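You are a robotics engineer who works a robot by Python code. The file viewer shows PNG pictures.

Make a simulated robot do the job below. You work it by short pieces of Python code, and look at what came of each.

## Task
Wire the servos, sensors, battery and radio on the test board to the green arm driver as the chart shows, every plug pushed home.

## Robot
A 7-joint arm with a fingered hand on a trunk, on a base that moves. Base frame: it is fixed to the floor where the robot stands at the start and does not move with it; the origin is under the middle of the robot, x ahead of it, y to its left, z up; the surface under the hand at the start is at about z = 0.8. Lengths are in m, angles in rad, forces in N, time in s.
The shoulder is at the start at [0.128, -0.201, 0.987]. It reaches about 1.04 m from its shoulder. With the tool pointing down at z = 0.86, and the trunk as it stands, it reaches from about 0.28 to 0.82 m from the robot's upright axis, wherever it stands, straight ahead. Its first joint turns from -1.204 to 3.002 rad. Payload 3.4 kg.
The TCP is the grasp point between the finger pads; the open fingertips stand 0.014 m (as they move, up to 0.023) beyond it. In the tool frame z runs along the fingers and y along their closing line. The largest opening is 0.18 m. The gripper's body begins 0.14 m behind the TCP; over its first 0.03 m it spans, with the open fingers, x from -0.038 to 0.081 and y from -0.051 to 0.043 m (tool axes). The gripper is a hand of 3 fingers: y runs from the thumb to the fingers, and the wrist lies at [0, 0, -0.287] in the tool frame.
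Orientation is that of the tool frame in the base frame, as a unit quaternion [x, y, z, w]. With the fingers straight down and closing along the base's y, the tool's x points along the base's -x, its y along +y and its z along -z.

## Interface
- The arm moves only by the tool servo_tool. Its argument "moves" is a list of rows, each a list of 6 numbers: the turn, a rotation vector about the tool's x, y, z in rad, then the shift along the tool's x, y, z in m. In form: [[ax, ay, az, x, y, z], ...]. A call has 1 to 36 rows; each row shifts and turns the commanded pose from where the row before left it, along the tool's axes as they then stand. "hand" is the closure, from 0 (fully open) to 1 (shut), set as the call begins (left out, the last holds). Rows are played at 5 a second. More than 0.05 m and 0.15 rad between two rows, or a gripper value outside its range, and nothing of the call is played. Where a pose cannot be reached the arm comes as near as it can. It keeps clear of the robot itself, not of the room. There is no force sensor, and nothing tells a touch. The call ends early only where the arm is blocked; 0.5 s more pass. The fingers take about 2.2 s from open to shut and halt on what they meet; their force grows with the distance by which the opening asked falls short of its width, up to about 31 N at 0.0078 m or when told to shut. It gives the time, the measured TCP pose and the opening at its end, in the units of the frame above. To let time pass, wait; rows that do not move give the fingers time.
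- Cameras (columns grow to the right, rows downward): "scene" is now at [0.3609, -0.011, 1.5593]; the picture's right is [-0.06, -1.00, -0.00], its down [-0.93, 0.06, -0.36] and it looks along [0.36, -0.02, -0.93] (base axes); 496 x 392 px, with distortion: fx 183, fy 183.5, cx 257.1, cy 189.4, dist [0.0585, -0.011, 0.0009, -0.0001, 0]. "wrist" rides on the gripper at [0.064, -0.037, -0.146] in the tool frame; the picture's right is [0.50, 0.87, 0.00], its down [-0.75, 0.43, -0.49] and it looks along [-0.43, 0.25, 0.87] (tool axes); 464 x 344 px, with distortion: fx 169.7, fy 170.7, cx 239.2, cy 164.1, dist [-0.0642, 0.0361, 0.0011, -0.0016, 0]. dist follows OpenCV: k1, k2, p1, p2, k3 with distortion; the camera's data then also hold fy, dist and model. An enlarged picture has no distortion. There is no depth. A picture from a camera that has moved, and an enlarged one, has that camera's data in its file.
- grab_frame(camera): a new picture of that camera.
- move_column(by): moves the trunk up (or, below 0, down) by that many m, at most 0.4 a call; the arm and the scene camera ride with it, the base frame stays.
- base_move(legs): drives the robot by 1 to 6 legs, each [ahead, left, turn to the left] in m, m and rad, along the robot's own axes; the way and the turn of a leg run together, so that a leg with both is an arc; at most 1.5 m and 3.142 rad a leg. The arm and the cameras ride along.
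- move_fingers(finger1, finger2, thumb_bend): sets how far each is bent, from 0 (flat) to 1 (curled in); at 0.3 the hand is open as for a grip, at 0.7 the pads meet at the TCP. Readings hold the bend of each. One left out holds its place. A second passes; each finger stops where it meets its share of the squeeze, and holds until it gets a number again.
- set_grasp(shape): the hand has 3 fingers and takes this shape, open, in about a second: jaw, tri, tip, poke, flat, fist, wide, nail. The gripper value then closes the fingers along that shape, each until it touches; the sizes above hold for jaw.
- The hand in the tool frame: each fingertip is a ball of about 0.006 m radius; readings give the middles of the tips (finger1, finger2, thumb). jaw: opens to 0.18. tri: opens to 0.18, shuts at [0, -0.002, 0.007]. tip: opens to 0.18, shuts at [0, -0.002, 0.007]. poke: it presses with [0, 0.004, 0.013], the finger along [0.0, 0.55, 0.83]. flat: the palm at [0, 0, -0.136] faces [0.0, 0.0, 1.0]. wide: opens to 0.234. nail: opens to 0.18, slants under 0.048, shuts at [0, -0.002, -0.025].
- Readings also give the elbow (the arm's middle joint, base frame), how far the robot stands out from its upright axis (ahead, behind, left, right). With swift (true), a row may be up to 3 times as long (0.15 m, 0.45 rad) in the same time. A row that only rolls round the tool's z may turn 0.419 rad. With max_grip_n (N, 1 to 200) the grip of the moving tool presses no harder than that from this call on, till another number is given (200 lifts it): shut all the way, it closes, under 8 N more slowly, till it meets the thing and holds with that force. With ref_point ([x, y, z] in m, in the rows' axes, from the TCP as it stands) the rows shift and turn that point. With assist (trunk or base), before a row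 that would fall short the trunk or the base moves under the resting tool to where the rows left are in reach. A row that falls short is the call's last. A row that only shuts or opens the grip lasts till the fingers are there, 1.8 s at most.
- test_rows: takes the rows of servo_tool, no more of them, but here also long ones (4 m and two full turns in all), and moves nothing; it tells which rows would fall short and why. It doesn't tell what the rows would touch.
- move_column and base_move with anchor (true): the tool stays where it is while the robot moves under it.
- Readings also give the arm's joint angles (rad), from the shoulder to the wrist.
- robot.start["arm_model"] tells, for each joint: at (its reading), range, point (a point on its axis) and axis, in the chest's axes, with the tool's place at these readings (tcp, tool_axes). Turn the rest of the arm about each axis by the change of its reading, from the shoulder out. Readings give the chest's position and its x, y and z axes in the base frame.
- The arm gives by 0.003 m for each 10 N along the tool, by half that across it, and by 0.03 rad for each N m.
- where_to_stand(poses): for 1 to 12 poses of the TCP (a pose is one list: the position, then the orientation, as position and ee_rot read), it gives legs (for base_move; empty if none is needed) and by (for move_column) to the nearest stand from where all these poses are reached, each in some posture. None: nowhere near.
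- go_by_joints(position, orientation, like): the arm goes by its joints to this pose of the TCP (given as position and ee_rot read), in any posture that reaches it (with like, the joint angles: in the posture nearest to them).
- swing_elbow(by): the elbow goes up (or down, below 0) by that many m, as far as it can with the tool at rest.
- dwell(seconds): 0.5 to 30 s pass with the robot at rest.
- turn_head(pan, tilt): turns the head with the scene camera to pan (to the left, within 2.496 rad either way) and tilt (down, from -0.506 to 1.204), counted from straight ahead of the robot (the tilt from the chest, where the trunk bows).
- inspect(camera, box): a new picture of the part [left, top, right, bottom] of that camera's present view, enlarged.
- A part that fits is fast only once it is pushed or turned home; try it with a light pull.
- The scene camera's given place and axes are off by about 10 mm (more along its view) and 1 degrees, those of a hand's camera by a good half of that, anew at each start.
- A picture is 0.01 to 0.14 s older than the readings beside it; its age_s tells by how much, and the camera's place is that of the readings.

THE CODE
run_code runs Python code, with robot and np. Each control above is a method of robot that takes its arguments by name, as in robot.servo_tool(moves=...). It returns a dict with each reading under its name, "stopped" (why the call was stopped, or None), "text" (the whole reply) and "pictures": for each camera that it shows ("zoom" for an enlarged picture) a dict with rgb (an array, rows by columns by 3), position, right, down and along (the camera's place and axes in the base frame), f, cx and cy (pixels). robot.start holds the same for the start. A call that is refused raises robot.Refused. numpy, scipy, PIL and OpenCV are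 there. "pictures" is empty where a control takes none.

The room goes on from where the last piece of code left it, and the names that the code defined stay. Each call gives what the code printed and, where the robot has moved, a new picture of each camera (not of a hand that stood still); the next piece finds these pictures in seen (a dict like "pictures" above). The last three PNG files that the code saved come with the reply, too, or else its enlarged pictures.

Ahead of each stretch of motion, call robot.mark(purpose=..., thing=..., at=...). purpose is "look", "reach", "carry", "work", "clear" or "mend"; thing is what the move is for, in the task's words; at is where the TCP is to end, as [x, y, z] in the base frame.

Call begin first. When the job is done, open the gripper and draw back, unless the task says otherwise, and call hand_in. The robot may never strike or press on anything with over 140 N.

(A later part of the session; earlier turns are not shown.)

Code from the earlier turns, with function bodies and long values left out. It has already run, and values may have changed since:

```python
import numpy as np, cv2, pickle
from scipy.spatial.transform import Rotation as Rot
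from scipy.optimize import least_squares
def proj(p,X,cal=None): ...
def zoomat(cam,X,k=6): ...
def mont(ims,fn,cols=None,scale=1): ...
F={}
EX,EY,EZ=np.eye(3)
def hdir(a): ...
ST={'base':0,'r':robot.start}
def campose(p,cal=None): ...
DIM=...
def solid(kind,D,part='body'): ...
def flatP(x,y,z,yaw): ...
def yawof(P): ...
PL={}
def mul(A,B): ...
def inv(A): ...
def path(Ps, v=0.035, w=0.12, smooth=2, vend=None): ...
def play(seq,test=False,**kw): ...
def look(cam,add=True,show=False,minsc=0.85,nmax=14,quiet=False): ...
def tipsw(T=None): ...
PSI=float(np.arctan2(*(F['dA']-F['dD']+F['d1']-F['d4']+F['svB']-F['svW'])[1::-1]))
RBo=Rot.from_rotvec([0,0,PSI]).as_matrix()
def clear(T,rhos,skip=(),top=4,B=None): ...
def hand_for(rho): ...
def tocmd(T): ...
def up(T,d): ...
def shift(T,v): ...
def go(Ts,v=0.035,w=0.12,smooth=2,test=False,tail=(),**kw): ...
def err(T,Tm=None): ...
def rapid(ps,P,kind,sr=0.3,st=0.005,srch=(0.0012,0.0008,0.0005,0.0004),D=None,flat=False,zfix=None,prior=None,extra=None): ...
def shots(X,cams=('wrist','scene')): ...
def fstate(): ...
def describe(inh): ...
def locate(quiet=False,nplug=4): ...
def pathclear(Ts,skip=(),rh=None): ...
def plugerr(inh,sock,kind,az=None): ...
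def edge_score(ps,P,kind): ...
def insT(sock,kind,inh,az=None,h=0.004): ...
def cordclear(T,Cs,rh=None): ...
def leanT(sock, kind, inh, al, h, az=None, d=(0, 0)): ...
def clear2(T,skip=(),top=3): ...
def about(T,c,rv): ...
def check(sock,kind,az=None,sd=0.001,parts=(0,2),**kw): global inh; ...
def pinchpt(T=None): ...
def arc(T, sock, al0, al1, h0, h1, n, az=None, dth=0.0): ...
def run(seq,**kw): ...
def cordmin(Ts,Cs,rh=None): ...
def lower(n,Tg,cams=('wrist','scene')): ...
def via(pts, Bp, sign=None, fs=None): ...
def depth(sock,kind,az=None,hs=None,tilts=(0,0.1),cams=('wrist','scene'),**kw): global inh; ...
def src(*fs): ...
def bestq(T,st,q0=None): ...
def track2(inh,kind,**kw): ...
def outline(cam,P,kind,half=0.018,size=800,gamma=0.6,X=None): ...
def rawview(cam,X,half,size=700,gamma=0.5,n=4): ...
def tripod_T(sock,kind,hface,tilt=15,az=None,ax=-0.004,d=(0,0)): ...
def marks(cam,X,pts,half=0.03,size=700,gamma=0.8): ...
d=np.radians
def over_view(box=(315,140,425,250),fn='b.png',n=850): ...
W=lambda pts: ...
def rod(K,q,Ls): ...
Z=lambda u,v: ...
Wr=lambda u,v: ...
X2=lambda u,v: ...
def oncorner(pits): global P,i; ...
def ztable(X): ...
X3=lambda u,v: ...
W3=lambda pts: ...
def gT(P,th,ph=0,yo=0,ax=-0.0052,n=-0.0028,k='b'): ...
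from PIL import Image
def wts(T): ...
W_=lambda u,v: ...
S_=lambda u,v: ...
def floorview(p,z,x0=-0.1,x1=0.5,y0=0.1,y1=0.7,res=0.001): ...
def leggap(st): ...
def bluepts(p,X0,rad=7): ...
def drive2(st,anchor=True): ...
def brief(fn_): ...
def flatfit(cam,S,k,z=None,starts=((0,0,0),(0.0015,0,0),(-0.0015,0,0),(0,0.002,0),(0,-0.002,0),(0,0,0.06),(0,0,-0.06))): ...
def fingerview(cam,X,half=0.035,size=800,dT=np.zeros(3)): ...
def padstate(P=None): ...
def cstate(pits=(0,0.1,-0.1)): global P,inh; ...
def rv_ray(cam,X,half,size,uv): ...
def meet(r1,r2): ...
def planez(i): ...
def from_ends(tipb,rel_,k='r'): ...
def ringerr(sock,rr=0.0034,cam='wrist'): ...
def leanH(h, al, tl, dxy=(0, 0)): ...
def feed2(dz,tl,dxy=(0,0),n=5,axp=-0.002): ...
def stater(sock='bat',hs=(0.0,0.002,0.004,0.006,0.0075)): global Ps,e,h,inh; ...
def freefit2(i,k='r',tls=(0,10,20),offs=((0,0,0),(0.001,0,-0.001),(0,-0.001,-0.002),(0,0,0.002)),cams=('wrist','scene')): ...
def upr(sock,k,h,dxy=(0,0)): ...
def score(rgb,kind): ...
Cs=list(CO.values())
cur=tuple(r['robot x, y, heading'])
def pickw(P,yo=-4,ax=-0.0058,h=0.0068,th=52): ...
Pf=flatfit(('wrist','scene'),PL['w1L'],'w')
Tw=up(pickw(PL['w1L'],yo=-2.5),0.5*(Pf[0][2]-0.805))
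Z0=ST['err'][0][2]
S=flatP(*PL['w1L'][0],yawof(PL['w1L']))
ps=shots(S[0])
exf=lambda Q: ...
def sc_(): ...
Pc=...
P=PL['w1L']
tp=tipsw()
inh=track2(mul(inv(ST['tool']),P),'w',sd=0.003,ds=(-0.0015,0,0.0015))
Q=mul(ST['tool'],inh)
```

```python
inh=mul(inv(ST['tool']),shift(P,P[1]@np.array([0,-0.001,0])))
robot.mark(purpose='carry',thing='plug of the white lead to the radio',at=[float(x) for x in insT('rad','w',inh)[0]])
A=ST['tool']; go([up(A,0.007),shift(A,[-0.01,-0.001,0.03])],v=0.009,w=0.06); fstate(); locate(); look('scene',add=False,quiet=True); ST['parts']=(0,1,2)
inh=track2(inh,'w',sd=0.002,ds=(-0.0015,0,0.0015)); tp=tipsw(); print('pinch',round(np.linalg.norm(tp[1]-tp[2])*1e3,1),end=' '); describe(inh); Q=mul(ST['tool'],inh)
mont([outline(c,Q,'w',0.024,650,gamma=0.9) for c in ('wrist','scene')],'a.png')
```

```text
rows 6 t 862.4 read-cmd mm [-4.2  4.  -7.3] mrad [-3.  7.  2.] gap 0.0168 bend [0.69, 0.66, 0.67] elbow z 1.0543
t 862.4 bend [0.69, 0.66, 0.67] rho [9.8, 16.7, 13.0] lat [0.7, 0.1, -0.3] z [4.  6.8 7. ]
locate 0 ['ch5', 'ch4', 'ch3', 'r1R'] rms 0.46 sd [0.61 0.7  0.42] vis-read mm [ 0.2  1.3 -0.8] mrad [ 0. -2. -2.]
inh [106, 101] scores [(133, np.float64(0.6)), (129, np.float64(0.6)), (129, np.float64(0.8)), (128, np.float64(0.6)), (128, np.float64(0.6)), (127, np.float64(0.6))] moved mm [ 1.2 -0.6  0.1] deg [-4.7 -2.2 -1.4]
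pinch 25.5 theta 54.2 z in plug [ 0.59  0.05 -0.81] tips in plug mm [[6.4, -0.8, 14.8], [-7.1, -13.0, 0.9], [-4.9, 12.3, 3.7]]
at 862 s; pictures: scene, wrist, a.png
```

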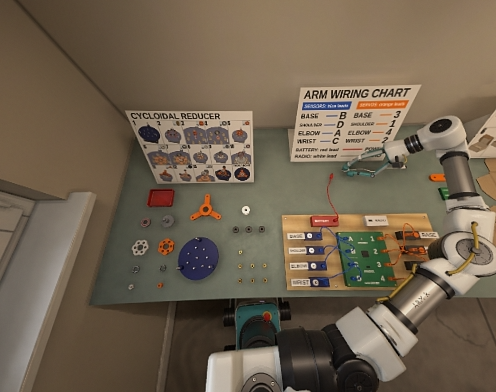

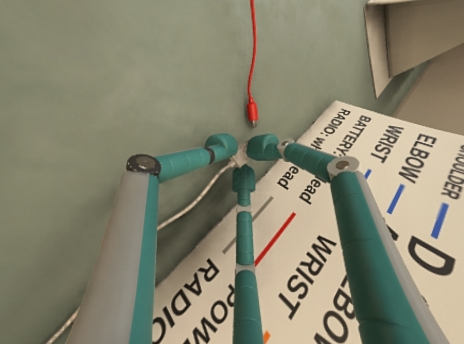

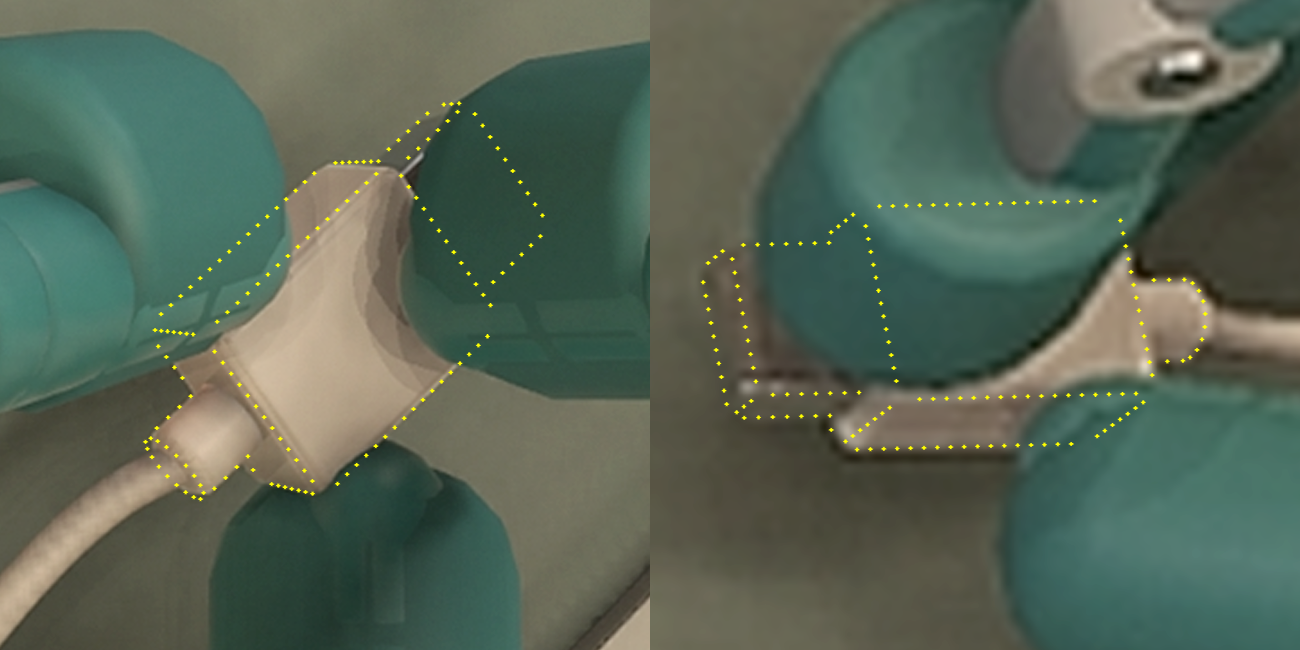

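```python
AL=d(17); AZ=PSI; Bp=leanT('rad','w',inh,AL,0.007); P1=mul(Bp,inh)[0]
Ts=via([(0.695,0.022,0.868),(0.615,-0.005,0.895),(P1[0]+0.012,P1[1]+0.002,0.885)],Bp,fs=[0.12,0.55,0.97])
print(cordmin(Ts,Cs), pathclear(Ts)); t_=go(Ts,v=0.03,w=0.11,test=True); print(t_,len(path([ST['tool']]+Ts,0.03,0.11)))
for al,hh in ((AL,0.007),(AL,-0.0018)):
    T=leanT('rad','w',inh,al,hh); print(np.degrees(np.arccos(-T[1][2,2])).round(0),clear2(T,top=4),cordclear(T,Cs))
T=tripod_T('rad','w',0,30,ax=-0.003); print(clear2(T,top=4),cordclear(T,Cs)); print(bestq(Bp,cur))
```

```text
swing, roll [ 53. -98.]
(3.5, 'f1.20', 21) (((7.8, 'cab_d1', 'f1.20'), 31), 32)
every row is in reach 20
37.0 [(7.9, 'cab_d1', 'f1.19'), (13.8, 'cab_d2', 'f1.30'), (14.6, 'radio', 'f1.47'), (15.1, 'in_d1', 'f1.16')] (np.float64(4.9), 'f1.20', np.float64(3.25))
37.0 [(6.1, 'radio', 'f1.47'), (7.9, 'cab_d1', 'f1.19'), (8.1, 'in_d1', 'f1.17'), (10.6, 'driver', 'f1.50')] (np.float64(4.0), 'cam', np.float64(174.25))
[(3.3, 'cab_d1', 'f1.23'), (3.9, 'radio', 'f1.47'), (8.8, 'in_d1', 'f1.17'), (10.3, 'radio', 'th.0')] (np.float64(2.2), 'f1.23', np.float64(2.75))
(np.float64(0.2589969938089673), array([-0.5012,  1.1196,  1.5054,  2.2533, -1.6814,  1.5933,  1.3939]), array([ 0.0976, -0.2011,  0.8962]))
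at 862 s; pictures: scene, wrist
```

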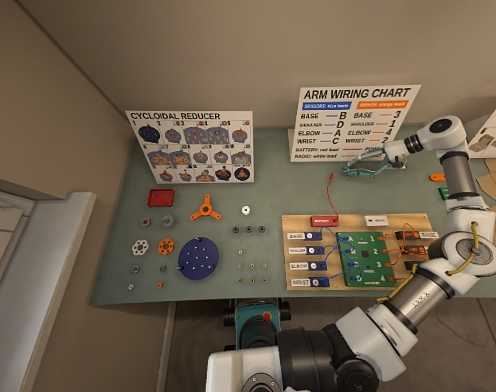

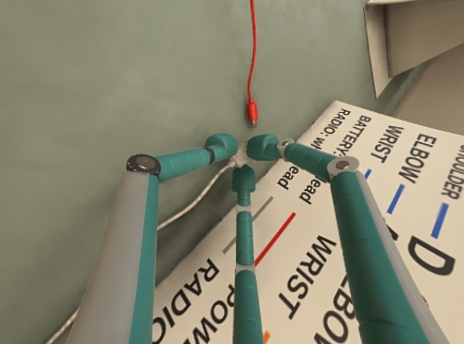

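```python
go(Ts,v=0.03,w=0.11); fstate(); print(ST['r']['joint angles'],ST['r']['elbow']); e=check('rad','w',sd=0.0015); print(clear2(ST['tool']))
Q=mul(ST['tool'],inh); X=Q[0]+Q[1][:,0]*0.008; mont([outline(c,Q,'w',0.028,650,gamma=0.9,X=X) for c in ('wrist','scene')],'a.png'); over_view((300,150,440,290),'b.png',900)
```

```text
rows 20 t 867.0 read-cmd mm [-6.4  3.8 -5.6] mrad [ 2.  8. -7.] gap 0.0169 bend [0.69, 0.66, 0.67] elbow z 0.8708
t 867.0 bend [0.69, 0.66, 0.67] rho [9.8, 16.7, 13.0] lat [0.7, 0.1, -0.3] z [4.  6.8 7. ]
[-0.26, 1.112, 1.375, 2.262, -1.707, 1.731, 1.393] [0.1244, -0.1954, 0.8708]
locate 0 ['radT', 'batT'] rms 0.04 sd [0.88 0.48 0.86] vis-read mm [ 0.3  1.2 -2.4] mrad [-1.  0.  2.]
inh [88, 95] scores [(109, np.float64(-0.4)), (105, np.float64(-0.6)), (104, np.float64(-0.6)), (100, np.float64(-1.0)), (100, np.float64(-0.4)), (97, np.float64(1.4))] moved mm [ 0.2 -0.3  0.7] deg [ 9.7 -2.5 -2.6]
pinch 25.5 theta 56.6 z in plug [ 0.55 -0.07 -0.83] tips in plug mm [[6.8, 2.2, 13.7], [-6.7, -12.7, 2.6], [-5.6, 12.7, 1.0]]
rear off mm [ 5.97 -0.35] gap if upright 14.96
rad tip off mm [-3.74  1.15] tip h 7.28 face h 15.64 tilt/yaw deg [  1.3  20.  -10. ]
[(7.5, 'cab_d1', 'f1.18'), (13.0, 'cab_d2', 'f1.30'), (14.8, 'in_d1', 'f1.15')]
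at 868 s; pictures: scene, wrist, a.png, b.png
```

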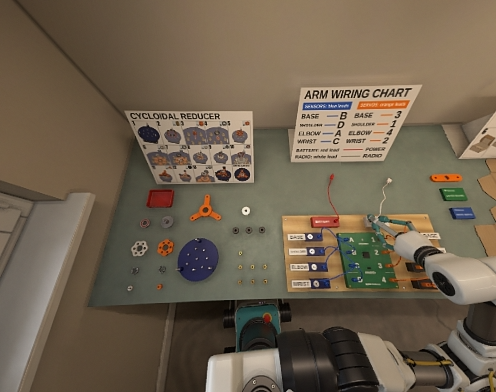

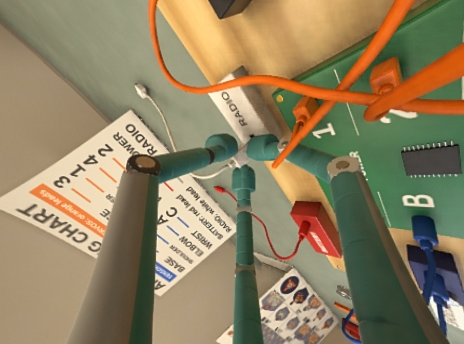

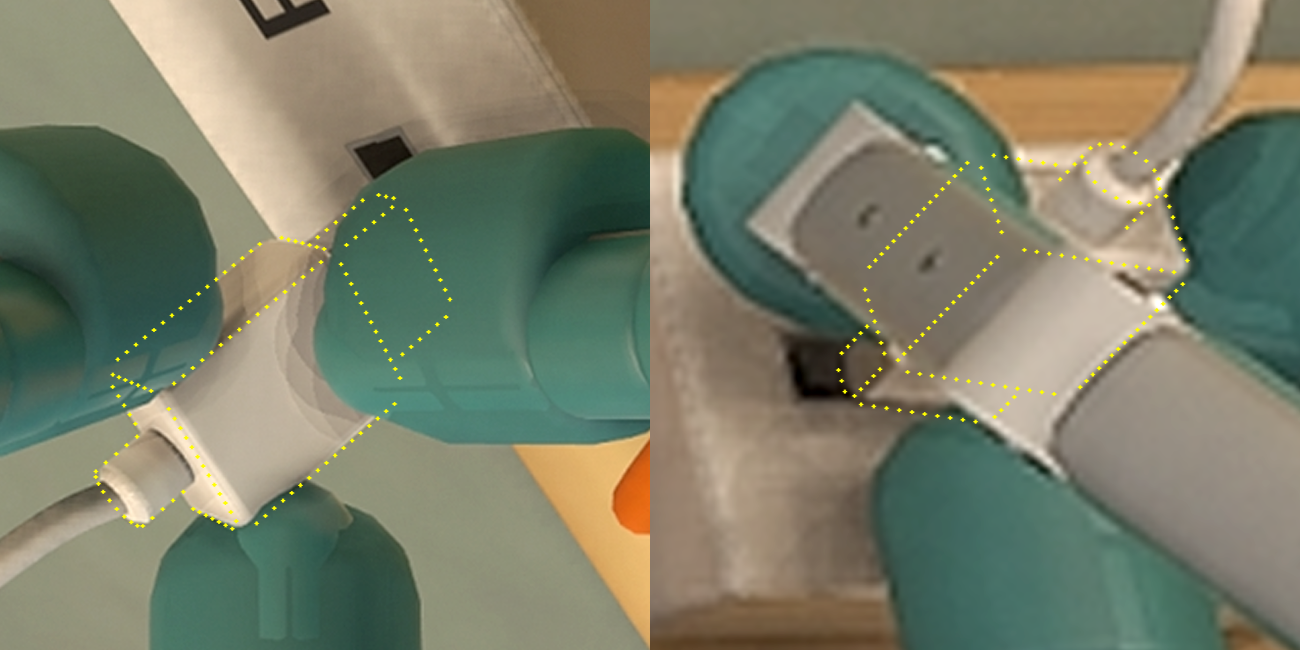

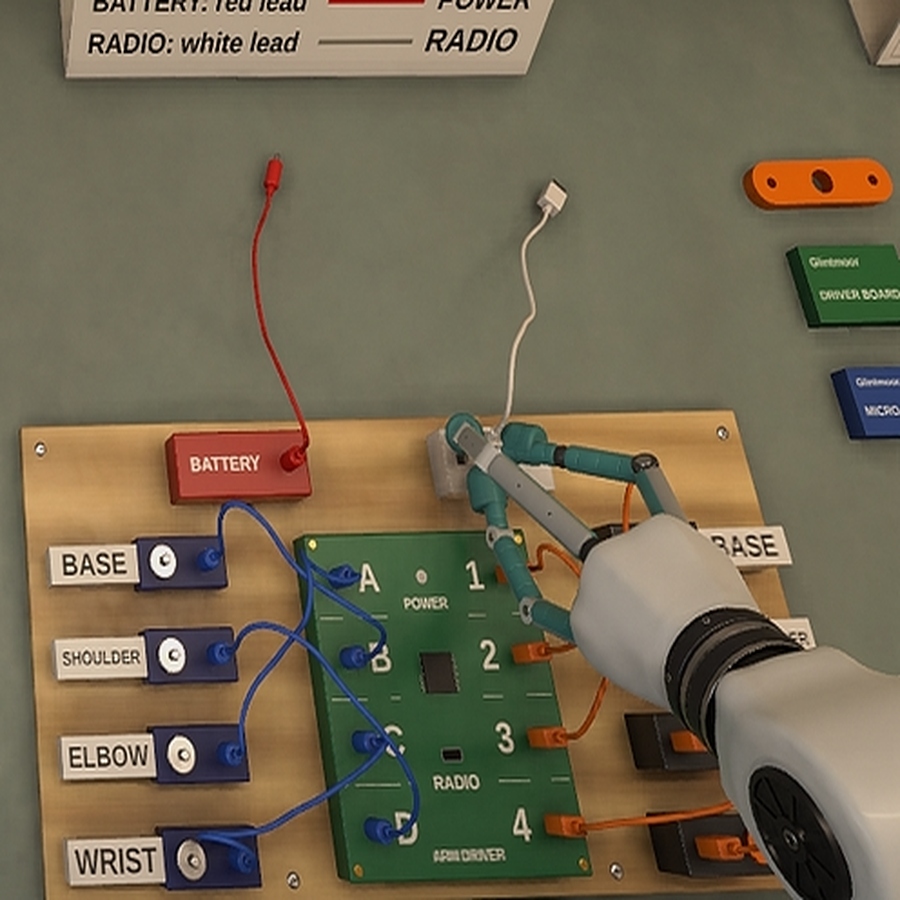

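```python
def avgw(i,sock,kind='w',n=3,cams=('wrist','scene'),rolls=(0,0.09,-0.09),parts=(0,2)):
    P0=mul(ST['tool'],i); D=DIM[kind]; res=[]; ST['parts']=parts
    for k in range(n):
        ps=shots(P0[0],cams); out=[]
        for pt in (0,0.05,-0.05):
            for rl in rolls:
                S=about(P0,P0[0]-P0[1][:,0]*0.006,P0[1][:,1]*pt+P0[1][:,0]*rl); Pc,info,E=rapid(ps,S,kind,sr=0.2,st=0.004,srch=(0.0012,0.0008,0.0005,0.0004)); out.append((edge_score(ps,Pc,kind),Pc))
        m=max(o[0] for o in out); res+=[o for o in out if o[0]>m-3]
    tip=np.array([(o[1][0]+o[1][1][:,0]*(D['L']/2+D['tl'])-F[sock])@RBo for o in res])*1e3; rv=np.array([Rot.from_matrix(P0[1].T@o[1][1]).as_rotvec() for o in res])
    print(len(res),round(m),'tip',tip.mean(0).round(2),'sd',tip.std(0).round(2),'turn',np.degrees(rv.mean(0)).round(1),'sd',np.degrees(rv.std(0)).round(1))
    i=mul(inv(ST['tool']),(np.mean([o[1][0] for o in res],0),P0[1]@Rot.from_rotvec(rv.mean(0)).as_matrix())); describe(i); plugerr(i,sock,kind); return i
inh=avgw(inh,'rad')
def slot(sock,w=0.0125,t=0.005): return [F[sock]+RBo@np.array([x,y,0]) for x in (-t/2,t/2) for y in np.linspace(-w/2,w/2,9)]+[F[sock]+RBo@np.array([x,y,0]) for y in (-w/2,w/2) for x in np.linspace(-t/2,t/2,5)]
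Q=mul(ST['tool'],inh); mont([outline('wrist',Q,'w',0.02,650,gamma=0.9),outline('scene',Q,'w',0.02,650,gamma=0.9,X=Q[0]-Q[1][:,0]*0.004)],'a.png')
mont([marks(c,F['rad'],slot('rad'),0.014,600) for c in ('wrist','scene')],'b.png')
```

```text
15 86 tip [-1.46  1.98  5.95] sd [0.08 0.04 0.06] turn [-0.7  3.3 -1.6] sd [0.1 0.1 0.1]
theta 53.2 z in plug [ 0.6  -0.04 -0.8 ] tips in plug mm [[5.2, 2.9, 15.4], [-7.1, -12.3, 3.4], [-6.6, 13.2, 2.2]]
rad tip off mm [-1.46  1.98] tip h 5.95 face h 14.48 tilt/yaw deg [ 2.6 16.5 -9.6]
at 868 s; pictures: a.png, b.png
```

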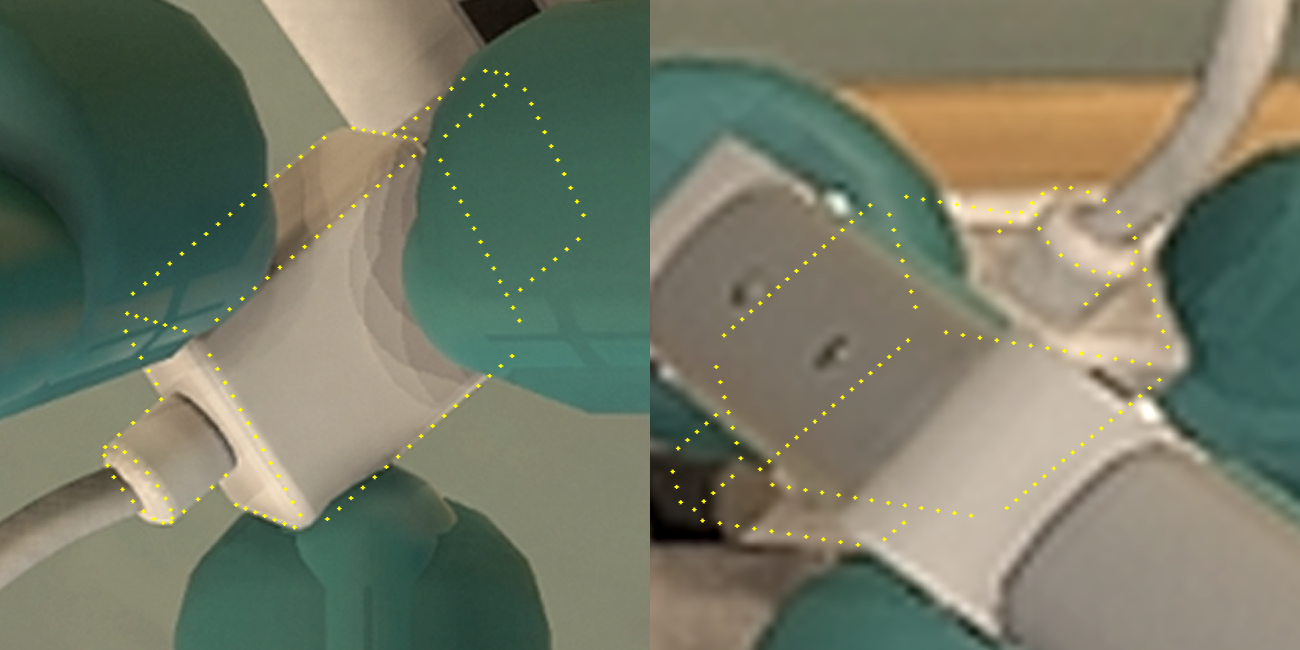

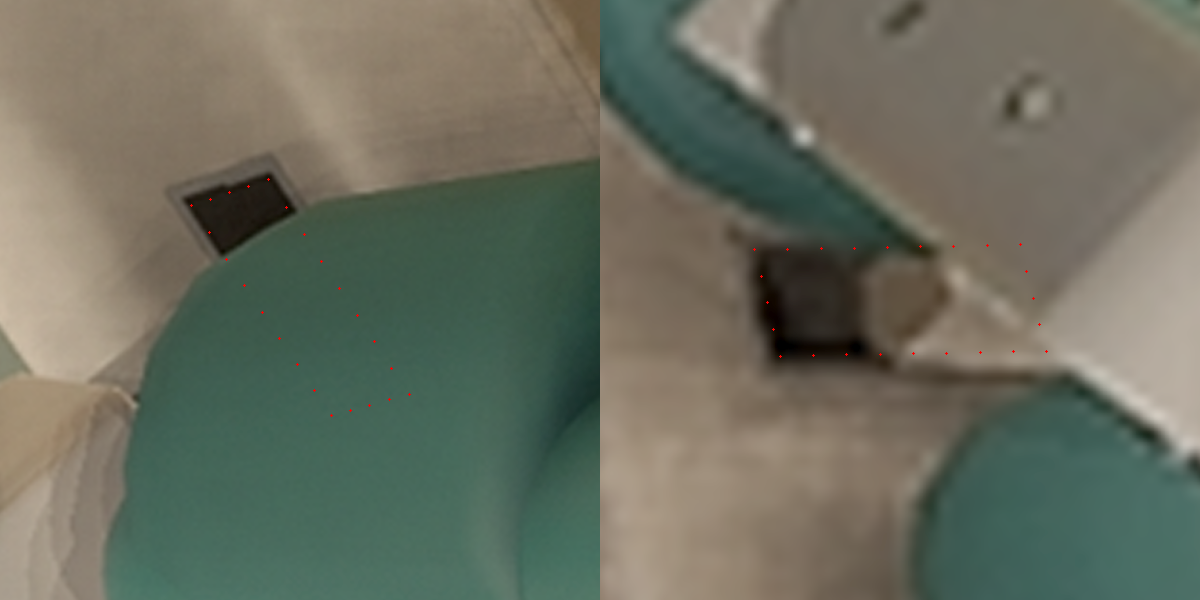

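```python
XW=Q[0]; Image.fromarray(rawview('wrist',XW,0.02,1000,gamma=1.0,n=4)).save('a.png')
im=rawview('scene',XW,0.022,1000,gamma=1.0,n=8).astype(float); Image.fromarray(np.clip((im-60)*1.35,0,255).astype(np.uint8)).save('b.png')
```

```text
at 868 s; pictures: a.png, b.png
```

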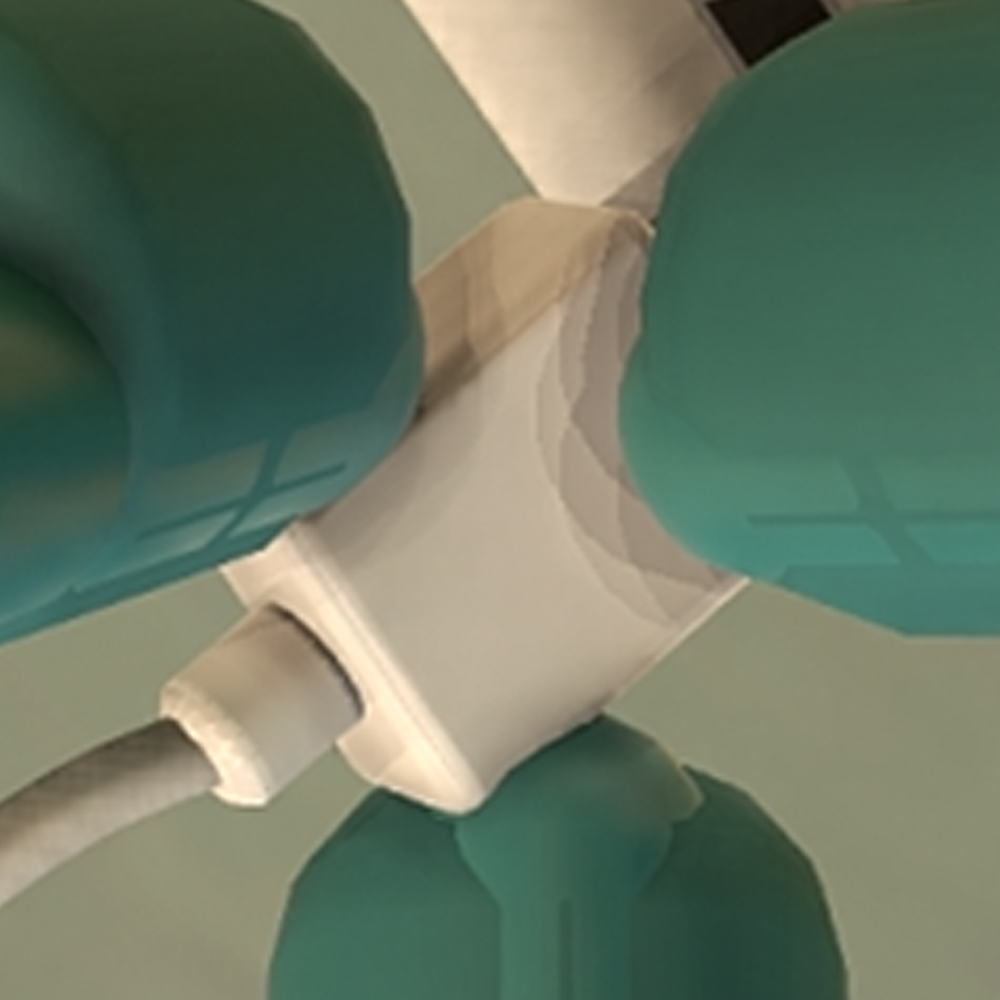

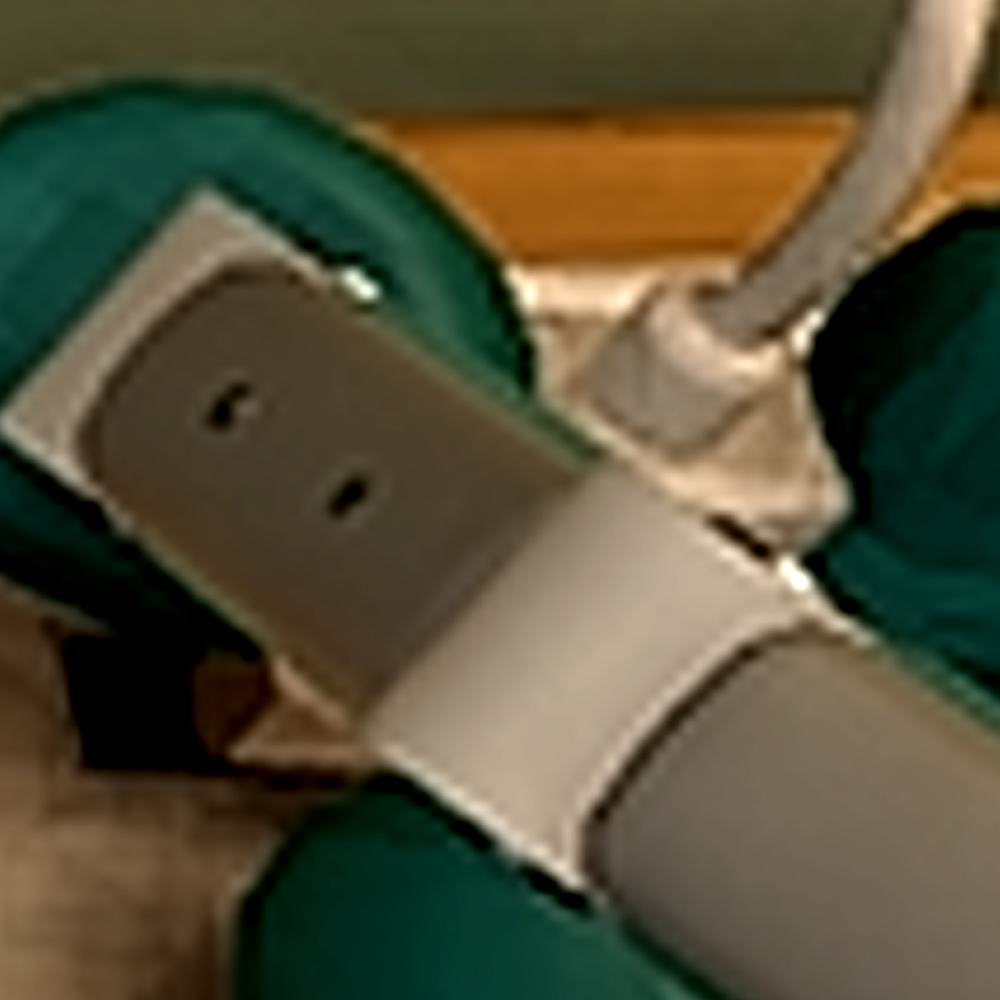

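```python
def ptfit(P0,obs):
    # obs: (ray, point in plug frame, sd)
    def Pof(x): return P0[0]+x[:3]*1e-3,P0[1]@Rot.from_rotvec(x[3:]*0.05).as_matrix()
    def f(x):
        P=Pof(x); o=[]
        for (a,u_),m,sd in obs: v=P[0]+P[1]@np.array(m)-a; o+=list((v-u_*(v@u_))/sd)
        return np.array(o)
    s=least_squares(f,np.zeros(6)); print('res mm',[round(float(np.linalg.norm(s.fun[3*i:3*i+3])*obs[i][2]*1e3),2) for i in range(len(obs))]); return Pof(s.x)
D=DIM['w']; L_,W2,T2=D['L']/2,D['W']/2,D['T']/2
wr=lambda uv:rv_ray('wrist',XW,0.02,1000,uv); sr_=lambda uv:rv_ray('scene',XW,0.022,1000,uv)
obs=[(wr((472,815)),(-L_,-W2+0.0002,T2-0.0002),3e-4),(wr((285,528)),(-L_,W2,T2),3e-4),(wr((635,212)),(L_,W2,T2),3e-4),(wr((515,196)),(L_,W2,-T2),3e-4),(wr((358,775)),(-L_,-W2,-T2),3e-4),(wr((203,752)),(-L_-0.006,0,0),3e-4),
     (sr_((850,505)),(-L_,W2,T2),5e-4),(sr_((725,325)),(-L_-0.006,0,0),5e-4),(sr_((222,755)),(L_+D['tl'],-D['tw']/2,D['tt']/2),4e-4),(sr_((197,672)),(L_+D['tl'],-D['tw']/2,-D['tt']/2),5e-4)]
Q2=ptfit(Q,obs); i2=mul(inv(ST['tool']),Q2); describe(i2); plugerr(i2,'rad','w')
mont([outline('wrist',Q2,'w',0.02,650,gamma=0.9,X=XW),outline('scene',Q2,'w',0.022,650,gamma=0.9,X=XW)],'a.png')
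```

```text
res mm [0.53, 0.38, 0.54, 0.87, 0.36, 0.36, 0.76, 0.29, 0.9, 0.96]
theta 55.3 z in plug [ 0.57 -0.05 -0.82] tips in plug mm [[6.6, 1.2, 14.2], [-7.0, -12.8, 2.2], [-5.1, 12.6, 1.8]]
rad tip off mm [-3.08  0.31] tip h 7.12 face h 15.55 tilt/yaw deg [-0.1 18.7 -7. ]
at 868 s; pictures: a.png
```

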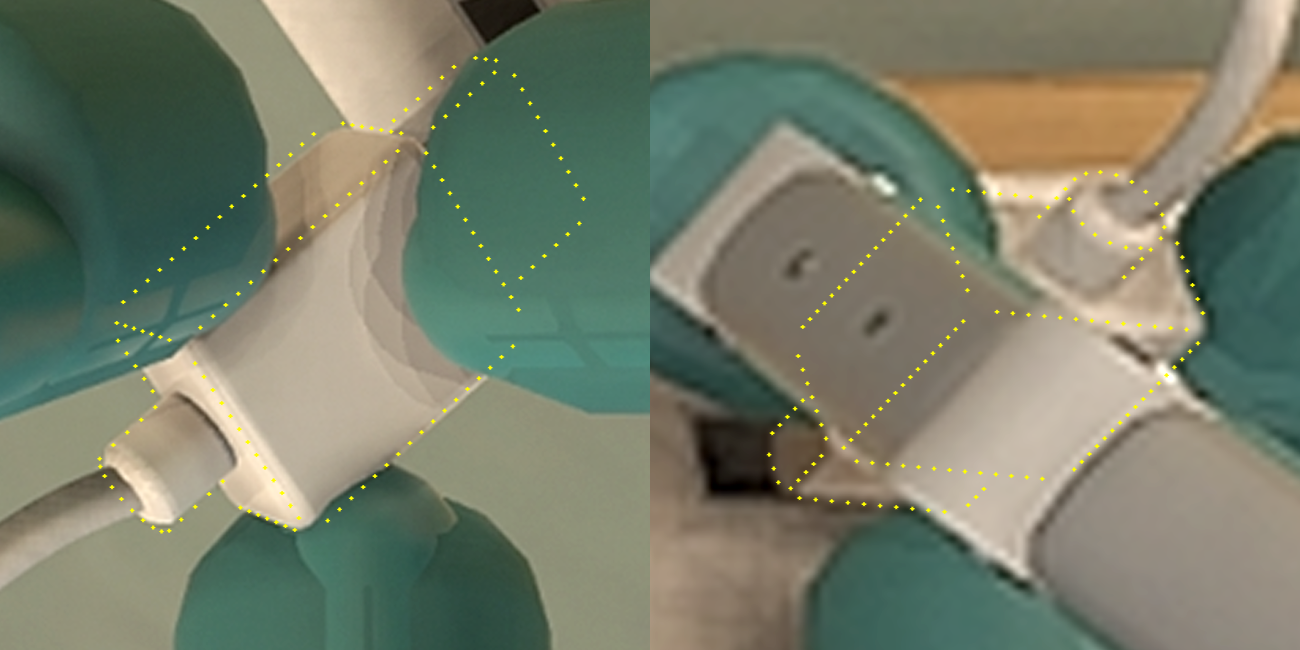

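```python
inh=about(i2,i2[0],i2[1][:,0]*d(0.8)); T1=leanT('rad','w',inh,AL,0.0016,None,(-0.0003,0.0)); robot.mark(purpose='work',thing='push the white plug into the radio',at=[float(x) for x in insT('rad','w',inh,None,h=0)[0]])
print(clear2(T1),cordclear(T1,Cs))
go([up(T1,0.003),T1],v=0.004,w=0.05,smooth=1); fstate(); locate(); look('scene',add=False,quiet=True); err(T1); plugerr(inh,'rad','w'); i3=avgw(inh,'rad',parts=(0,1,2),n=2)
Q=mul(ST['tool'],inh); XW=Q[0]+Q[1][:,0]*0.008
mont([outline('wrist',Q,'w',0.022,650,gamma=0.9,X=XW),outline('scene',Q,'w',0.022,650,gamma=0.9,X=XW)],'a.png')
mont([marks(c,F['rad'],slot('rad'),0.012,650) for c in ('wrist','scene')],'b.png')
```

```text
[(-2.6, 'cab_d1', 'f1.21'), (3.2, 'cab_d2', 'f1.30'), (6.6, 'in_d1', 'f1.17')] (np.float64(-7.2), 'cam', np.float64(175.75))
rows 6 t 869.2 read-cmd mm [-6.   4.4 -7.5] mrad [-7.  7. -4.] gap 0.0169 bend [0.69, 0.66, 0.67] elbow z 0.845
t 869.2 bend [0.69, 0.66, 0.67] rho [9.8, 16.7, 13.0] lat [0.7, 0.1, -0.3] z [4.  6.8 7. ]
locate 0 ['batT'] rms 0.02 sd [1.27 2.3  1.38] vis-read mm [-0.6  0.3 -0.2] mrad [ 2. -0. -1.]
tool-aim mm [-0.56 -0.23  0.27] mrad [-5. -2. -0.]
rad tip off mm [-0.86 -0.3 ] tip h 1.87 face h 10.38 tilt/yaw deg [-0.3 16.9 -0. ]
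9 111 tip [-0.01  1.17  1.16] sd [0.11 0.09 0.08] turn [ 1.6  1.5 -2.7] sd [0.3 0.4 0.2]
theta 53.6 z in plug [ 0.59 -0.05 -0.8 ] tips in plug mm [[5.6, 2.7, 14.8], [-7.0, -12.4, 3.0], [-6.3, 13.0, 1.6]]
rad tip off mm [-0.01  1.17] tip h 1.16 face h 9.74 tilt/yaw deg [ 2.2 15.4 -2. ]
at 869 s; pictures: scene, wrist, a.png, b.png
```

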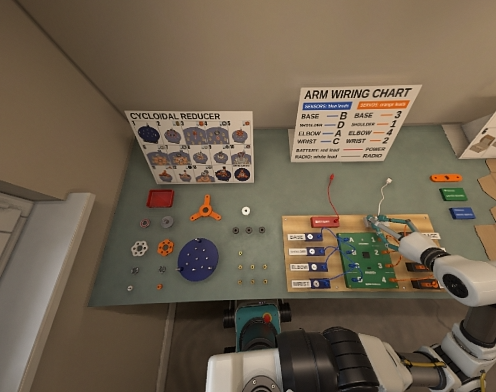

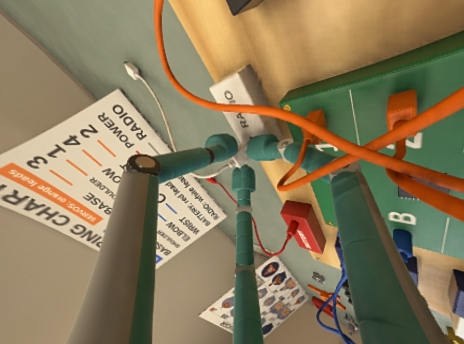

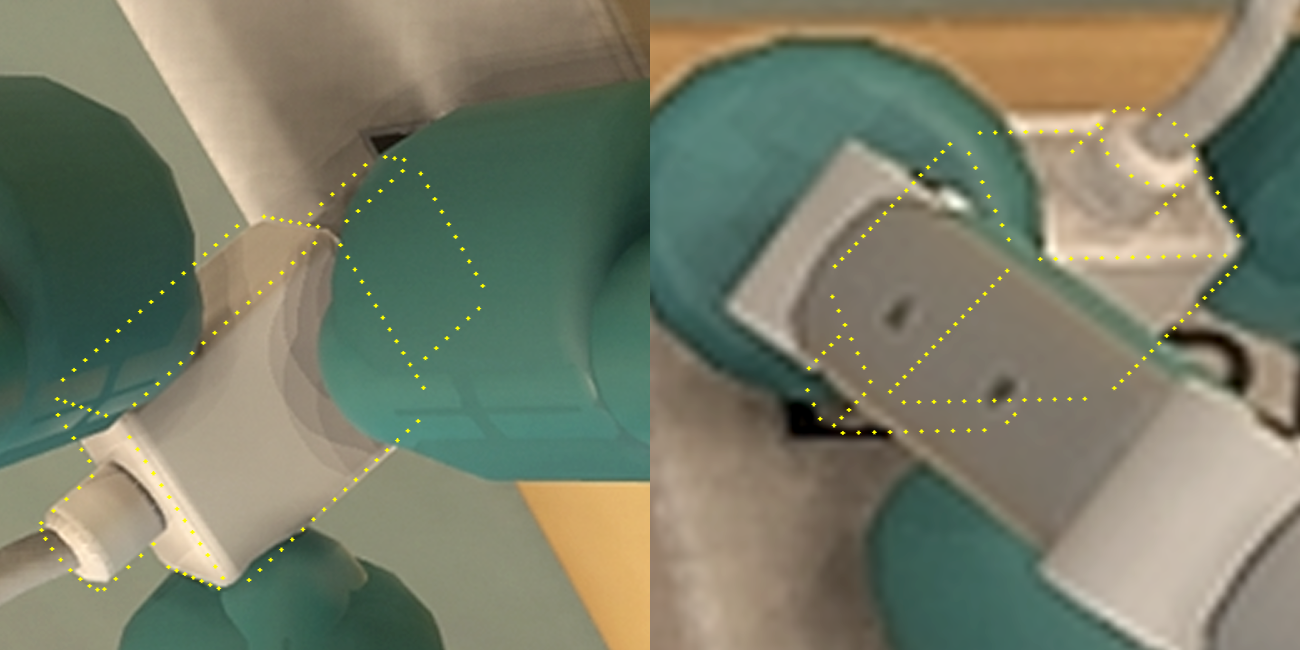

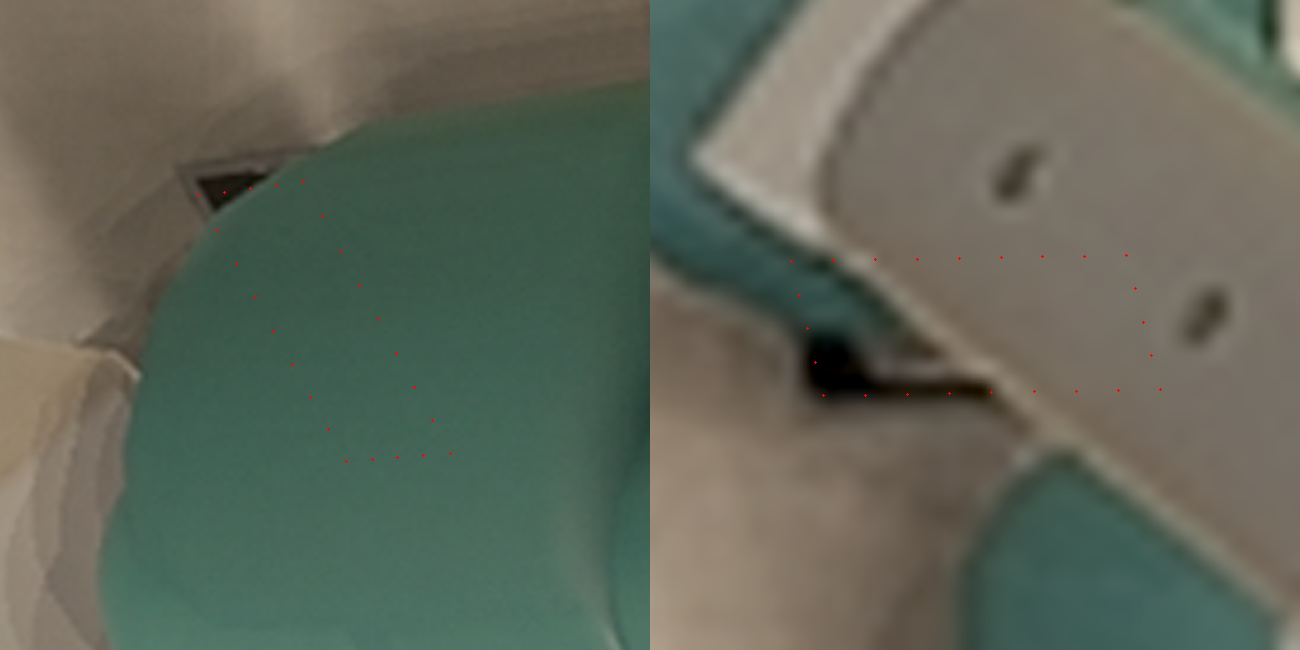

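```python
Q=mul(ST['tool'],inh); inh=mul(inv(ST['tool']),shift(Q,RBo@np.array([0.0007,0.00015,-0.0001]))); plugerr(inh,'rad','w'); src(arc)
def enter_seq(sock,kind,al,az=None,tilt_end=29,dy=0.0,hin=-0.0018,hend=-0.0023,n=7,yaw=0.0):
    u_=RBo.T@hdir(PSI if az is None else az)
    seq=[leanT(sock,kind,inh,al,h_,az,d=u_[:2]*x+[0,dy]) for h_,x in ((0.001,-0.0003),(0.0,-0.0003),(hin/2,-0.0001),(hin,0.0))]
    dth=max(0,np.arccos(-seq[-1][1][2,2])-np.radians(tilt_end)); s2=arc(seq[-1],sock,al,np.radians(-1.5),hin,hend,n,az,dth)
    return seq+[about(T,pinchpt(T),EZ*yaw*(k+1)/len(s2)) for k,T in enumerate(s2)]
for te,yw in ((30,0),(30,-5),(25,-5),(22,-5)):
    seq=enter_seq('rad','w',AL,tilt_end=te,yaw=d(yw)); Te=up(seq[-1],-0.0075)
    print(te,yw,'az',round(np.degrees(np.arctan2(Te[1][1,2],Te[1][0,2]))),[clear2(T,skip=('cab_d1','cab_d2'),top=2) for T in (seq[3],seq[-1],Te)],cordclear(seq[-1],Cs),cordclear(Te,Cs))
```

```text
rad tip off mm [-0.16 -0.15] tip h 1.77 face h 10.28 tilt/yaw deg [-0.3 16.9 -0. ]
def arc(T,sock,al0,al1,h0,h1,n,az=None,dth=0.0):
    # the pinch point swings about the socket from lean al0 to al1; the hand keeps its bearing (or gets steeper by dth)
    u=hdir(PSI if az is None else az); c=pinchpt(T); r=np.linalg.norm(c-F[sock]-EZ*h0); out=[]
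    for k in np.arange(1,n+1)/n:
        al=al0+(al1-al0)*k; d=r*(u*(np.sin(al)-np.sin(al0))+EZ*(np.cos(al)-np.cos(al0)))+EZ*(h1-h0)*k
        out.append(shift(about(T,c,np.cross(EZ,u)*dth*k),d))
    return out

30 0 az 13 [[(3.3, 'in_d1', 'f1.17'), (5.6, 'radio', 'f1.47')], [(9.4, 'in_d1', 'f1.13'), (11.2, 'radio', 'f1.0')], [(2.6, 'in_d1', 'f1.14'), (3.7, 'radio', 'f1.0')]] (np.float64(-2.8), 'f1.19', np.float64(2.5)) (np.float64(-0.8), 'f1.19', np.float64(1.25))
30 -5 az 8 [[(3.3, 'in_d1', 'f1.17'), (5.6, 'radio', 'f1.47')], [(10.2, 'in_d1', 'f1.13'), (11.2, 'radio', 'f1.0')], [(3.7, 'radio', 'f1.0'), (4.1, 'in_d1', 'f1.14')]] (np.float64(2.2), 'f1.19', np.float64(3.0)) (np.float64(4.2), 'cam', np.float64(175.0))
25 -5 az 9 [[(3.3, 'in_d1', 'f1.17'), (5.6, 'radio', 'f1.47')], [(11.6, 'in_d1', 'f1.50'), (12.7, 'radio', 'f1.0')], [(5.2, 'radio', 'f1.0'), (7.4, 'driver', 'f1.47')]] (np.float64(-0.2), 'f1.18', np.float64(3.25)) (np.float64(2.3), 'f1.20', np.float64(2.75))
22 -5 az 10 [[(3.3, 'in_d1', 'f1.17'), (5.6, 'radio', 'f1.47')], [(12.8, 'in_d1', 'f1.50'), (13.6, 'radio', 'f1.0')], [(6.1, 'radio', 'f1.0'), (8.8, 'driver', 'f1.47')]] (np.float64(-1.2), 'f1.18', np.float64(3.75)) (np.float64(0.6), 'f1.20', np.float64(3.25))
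at 869 s; pictures: none, as the robot has not moved
```

```python
seq=enter_seq('rad','w',AL,tilt_end=27,yaw=d(-5)); print(play([tocmd(T) for T in seq],test=True)); Zb=ST['err'][0][2]
run(seq); fstate(); print('give',round((ST['err'][0][2]-Zb)*1e3,1),ST['r']['elbow'])
Ps,h,e=depth('rad','w',None,hs=DIM['w']['tl']-np.array([0,0.001,0.002,0.003]),sg=0.002,ang=0.2)
mont([outline(c,Ps,'w',0.022,650,gamma=0.9,X=Ps[0]+Ps[1][:,0]*0.005) for c in ('wrist','scene')],'a.png')
```

```text
every row is in reach
rows 11 t 871.9 read-cmd mm [-6.9  3.5 -6.2] mrad [-3.  3. -4.] gap 0.0173 bend [0.69, 0.66, 0.66] elbow z 0.8987
t 871.9 bend [0.69, 0.66, 0.66] rho [9.8, 16.7, 13.0] lat [0.7, 0.1, -0.3] z [4.  6.8 7. ]
give 1.3 [0.1459, -0.2016, 0.8987]
locate 0 ['radT', 'batT'] rms 0.05 sd [0.88 0.42 0.92] vis-read mm [ 0.7  0.9 -1.4] mrad [-1. -1.  1.]
rad face h mm 8.6 off [0.65 0.07] tilt/yaw [ 4.1 -3.5 -4.6] [98, 73] [109, 105, 102, 97, 95]
rear off mm [-1.17 -1.87] gap if upright 8.6
theta 23.8 z in plug [ 0.92  0.01 -0.4 ] tips in plug mm [[-0.7, 0.7, 19.1], [-5.1, -13.7, 1.9], [-5.0, 11.8, 2.3]]
[(3.2, 'cab_d1', 'f1.18'), (11.3, 'in_d1', 'f1.50'), (12.2, 'radio', 'f1.0')]
at 872 s; pictures: scene, wrist, a.png
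```

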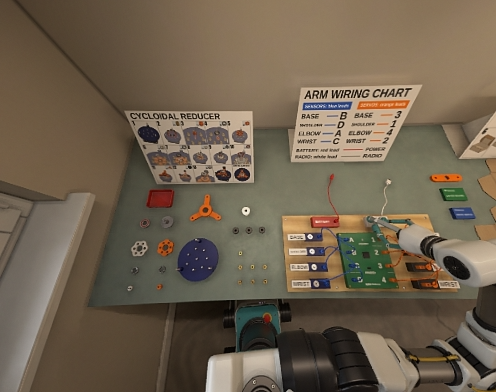

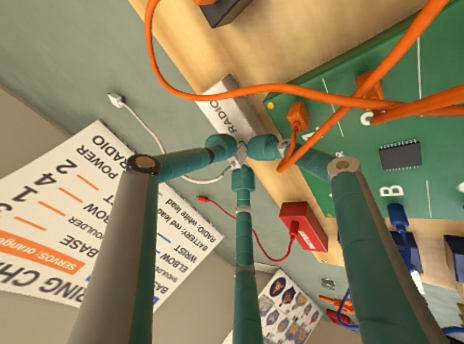

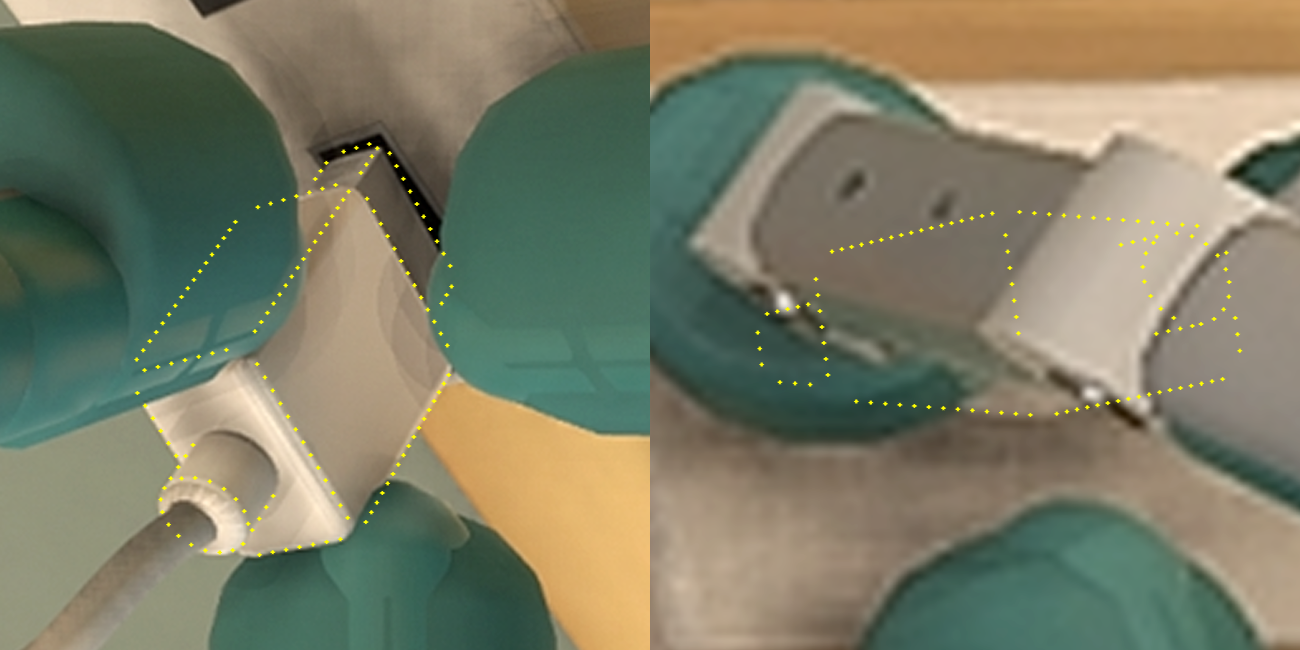

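```python
def rectv(cam,sock,half=0.011,size=900,z=0.0,gamma=0.6,n=4):
    acc=0; g=np.linspace(half,-half,size); G=np.stack(np.meshgrid(g,g,indexing='ij'),-1).reshape(-1,2); Xs=F[sock]+np.c_[G,np.full(len(G),z)]@RBo.T
    for k in range(n):
        p=zoomat(cam,F[sock],6); uv=proj(p,Xs).reshape(size,size,2).astype(np.float32); acc=acc+cv2.remap(p['rgb'],uv[...,0],uv[...,1],cv2.INTER_CUBIC).astype(float)/n
    im=np.clip(300*(acc/255)**gamma,0,255).astype(np.uint8); s=size/(2*half*1e3)
    for m in range(-int(half*1e3),int(half*1e3)+1):
        c=int(size/2-m*s); cv2.line(im,(c,0),(c,8),(255,255,0),1); cv2.line(im,(0,c),(8,c),(255,255,0),1)
        if m%2==0: cv2.putText(im,str(m),(c-6,22),0,0.45,(255,255,0),1); cv2.putText(im,str(m),(10,c+4),0,0.45,(255,255,0),1)
    t=campose(p)[1]; print('ray per mm up',(RBo.T@(F[sock]-t)/(t[2]-F[sock][2]))[:2].round(2)); return im
Image.fromarray(rectv('wrist','rad')).save('a.png')
```

```text
ray per mm up [0.82 0.52]
at 872 s; pictures: a.png
```

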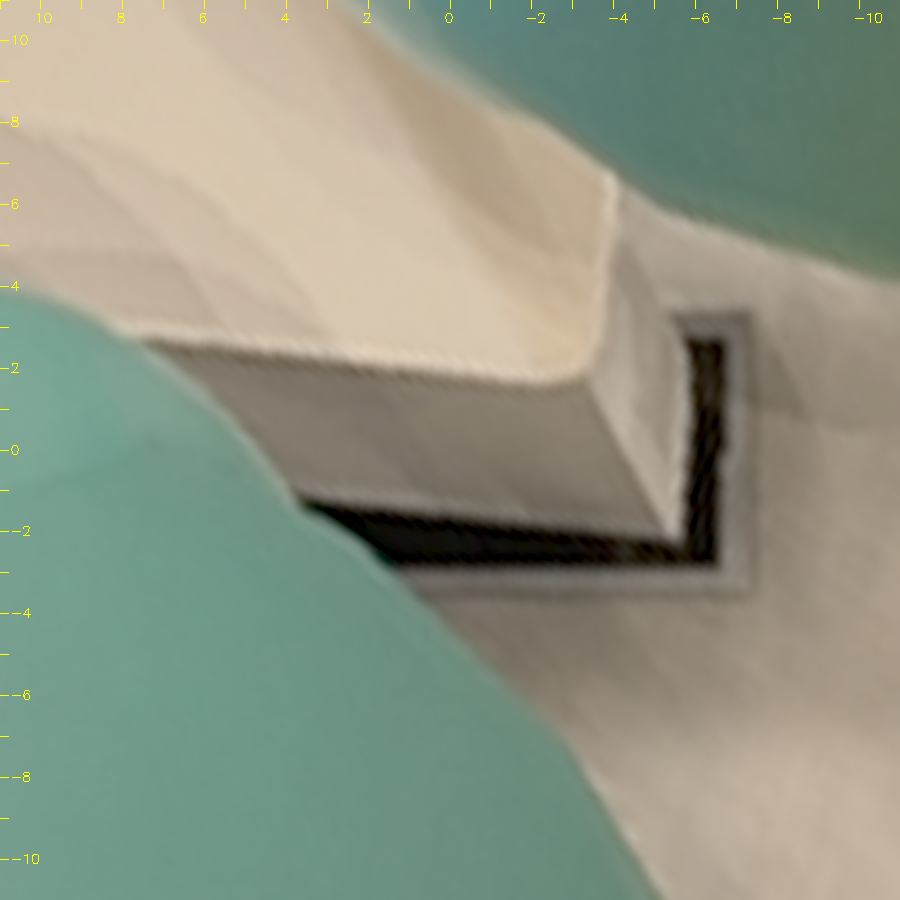

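```python
A=ST['tool']; c=F['rad']+RBo@np.array([0,-0.003,0]); Z1=ST['err'][0][2]
seq=[shift(about(A,c,EZ*d(y_)),RBo@np.array([x_,dy_,z_])) for y_,x_,dy_,z_ in ((1.5,0.0002,0.0005,0.0006),(3.5,0.0004,0.001,0.0008),(5.0,0.0005,0.0012,0.0004),(5.0,0.0005,0.0012,-0.0006),(5.0,0.0005,0.0012,-0.0012))]
run(seq); fstate(); print('give',round((ST['err'][0][2]-Zb)*1e3,1))
Ps,h,e=depth('rad','w',None,hs=DIM['w']['tl']-np.array([0,0.001,0.002,0.003]),sg=0.002,ang=0.2)
mont([outline('wrist',Ps,'w',0.022,700,gamma=0.9,X=Ps[0]+Ps[1][:,0]*0.005),rectv('wrist','rad',size=700)],'a.png')
```

```text
rows 5 t 873.3 read-cmd mm [-6.3  3.6 -5.9] mrad [-7.  6. -5.] gap 0.0169 bend [0.69, 0.66, 0.66] elbow z 0.8922
t 873.3 bend [0.69, 0.66, 0.66] rho [9.8, 16.7, 13.0] lat [0.7, 0.1, -0.3] z [4.  6.8 7. ]
give 1.6
locate 0 ['radT', 'batT', 'snlE', 'ch4'] rms 0.07 sd [0.19 0.24 0.42] vis-read mm [ 0.5  1.4 -1.1] mrad [ 2. -1.  1.]
rad face h mm 6.95 off [1.14 0.95] tilt/yaw [-0.1 -0.4 -5.1] [105, 83] [106, 105, 104, 99, 99]
rear off mm [0.94 0.98] gap if upright 6.99
theta 26.8 z in plug [ 0.89 -0.1  -0.44] tips in plug mm [[-0.7, 3.2, 19.6], [-7.0, -12.4, 4.0], [-4.9, 13.0, 2.1]]
[(-0.9, 'cab_d1', 'f1.19'), (11.5, 'in_d1', 'f1.50'), (11.6, 'cab_d2', 'f1.30')]
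ray per mm up [0.77 0.58]
at 873 s; pictures: scene, wrist, a.png
```

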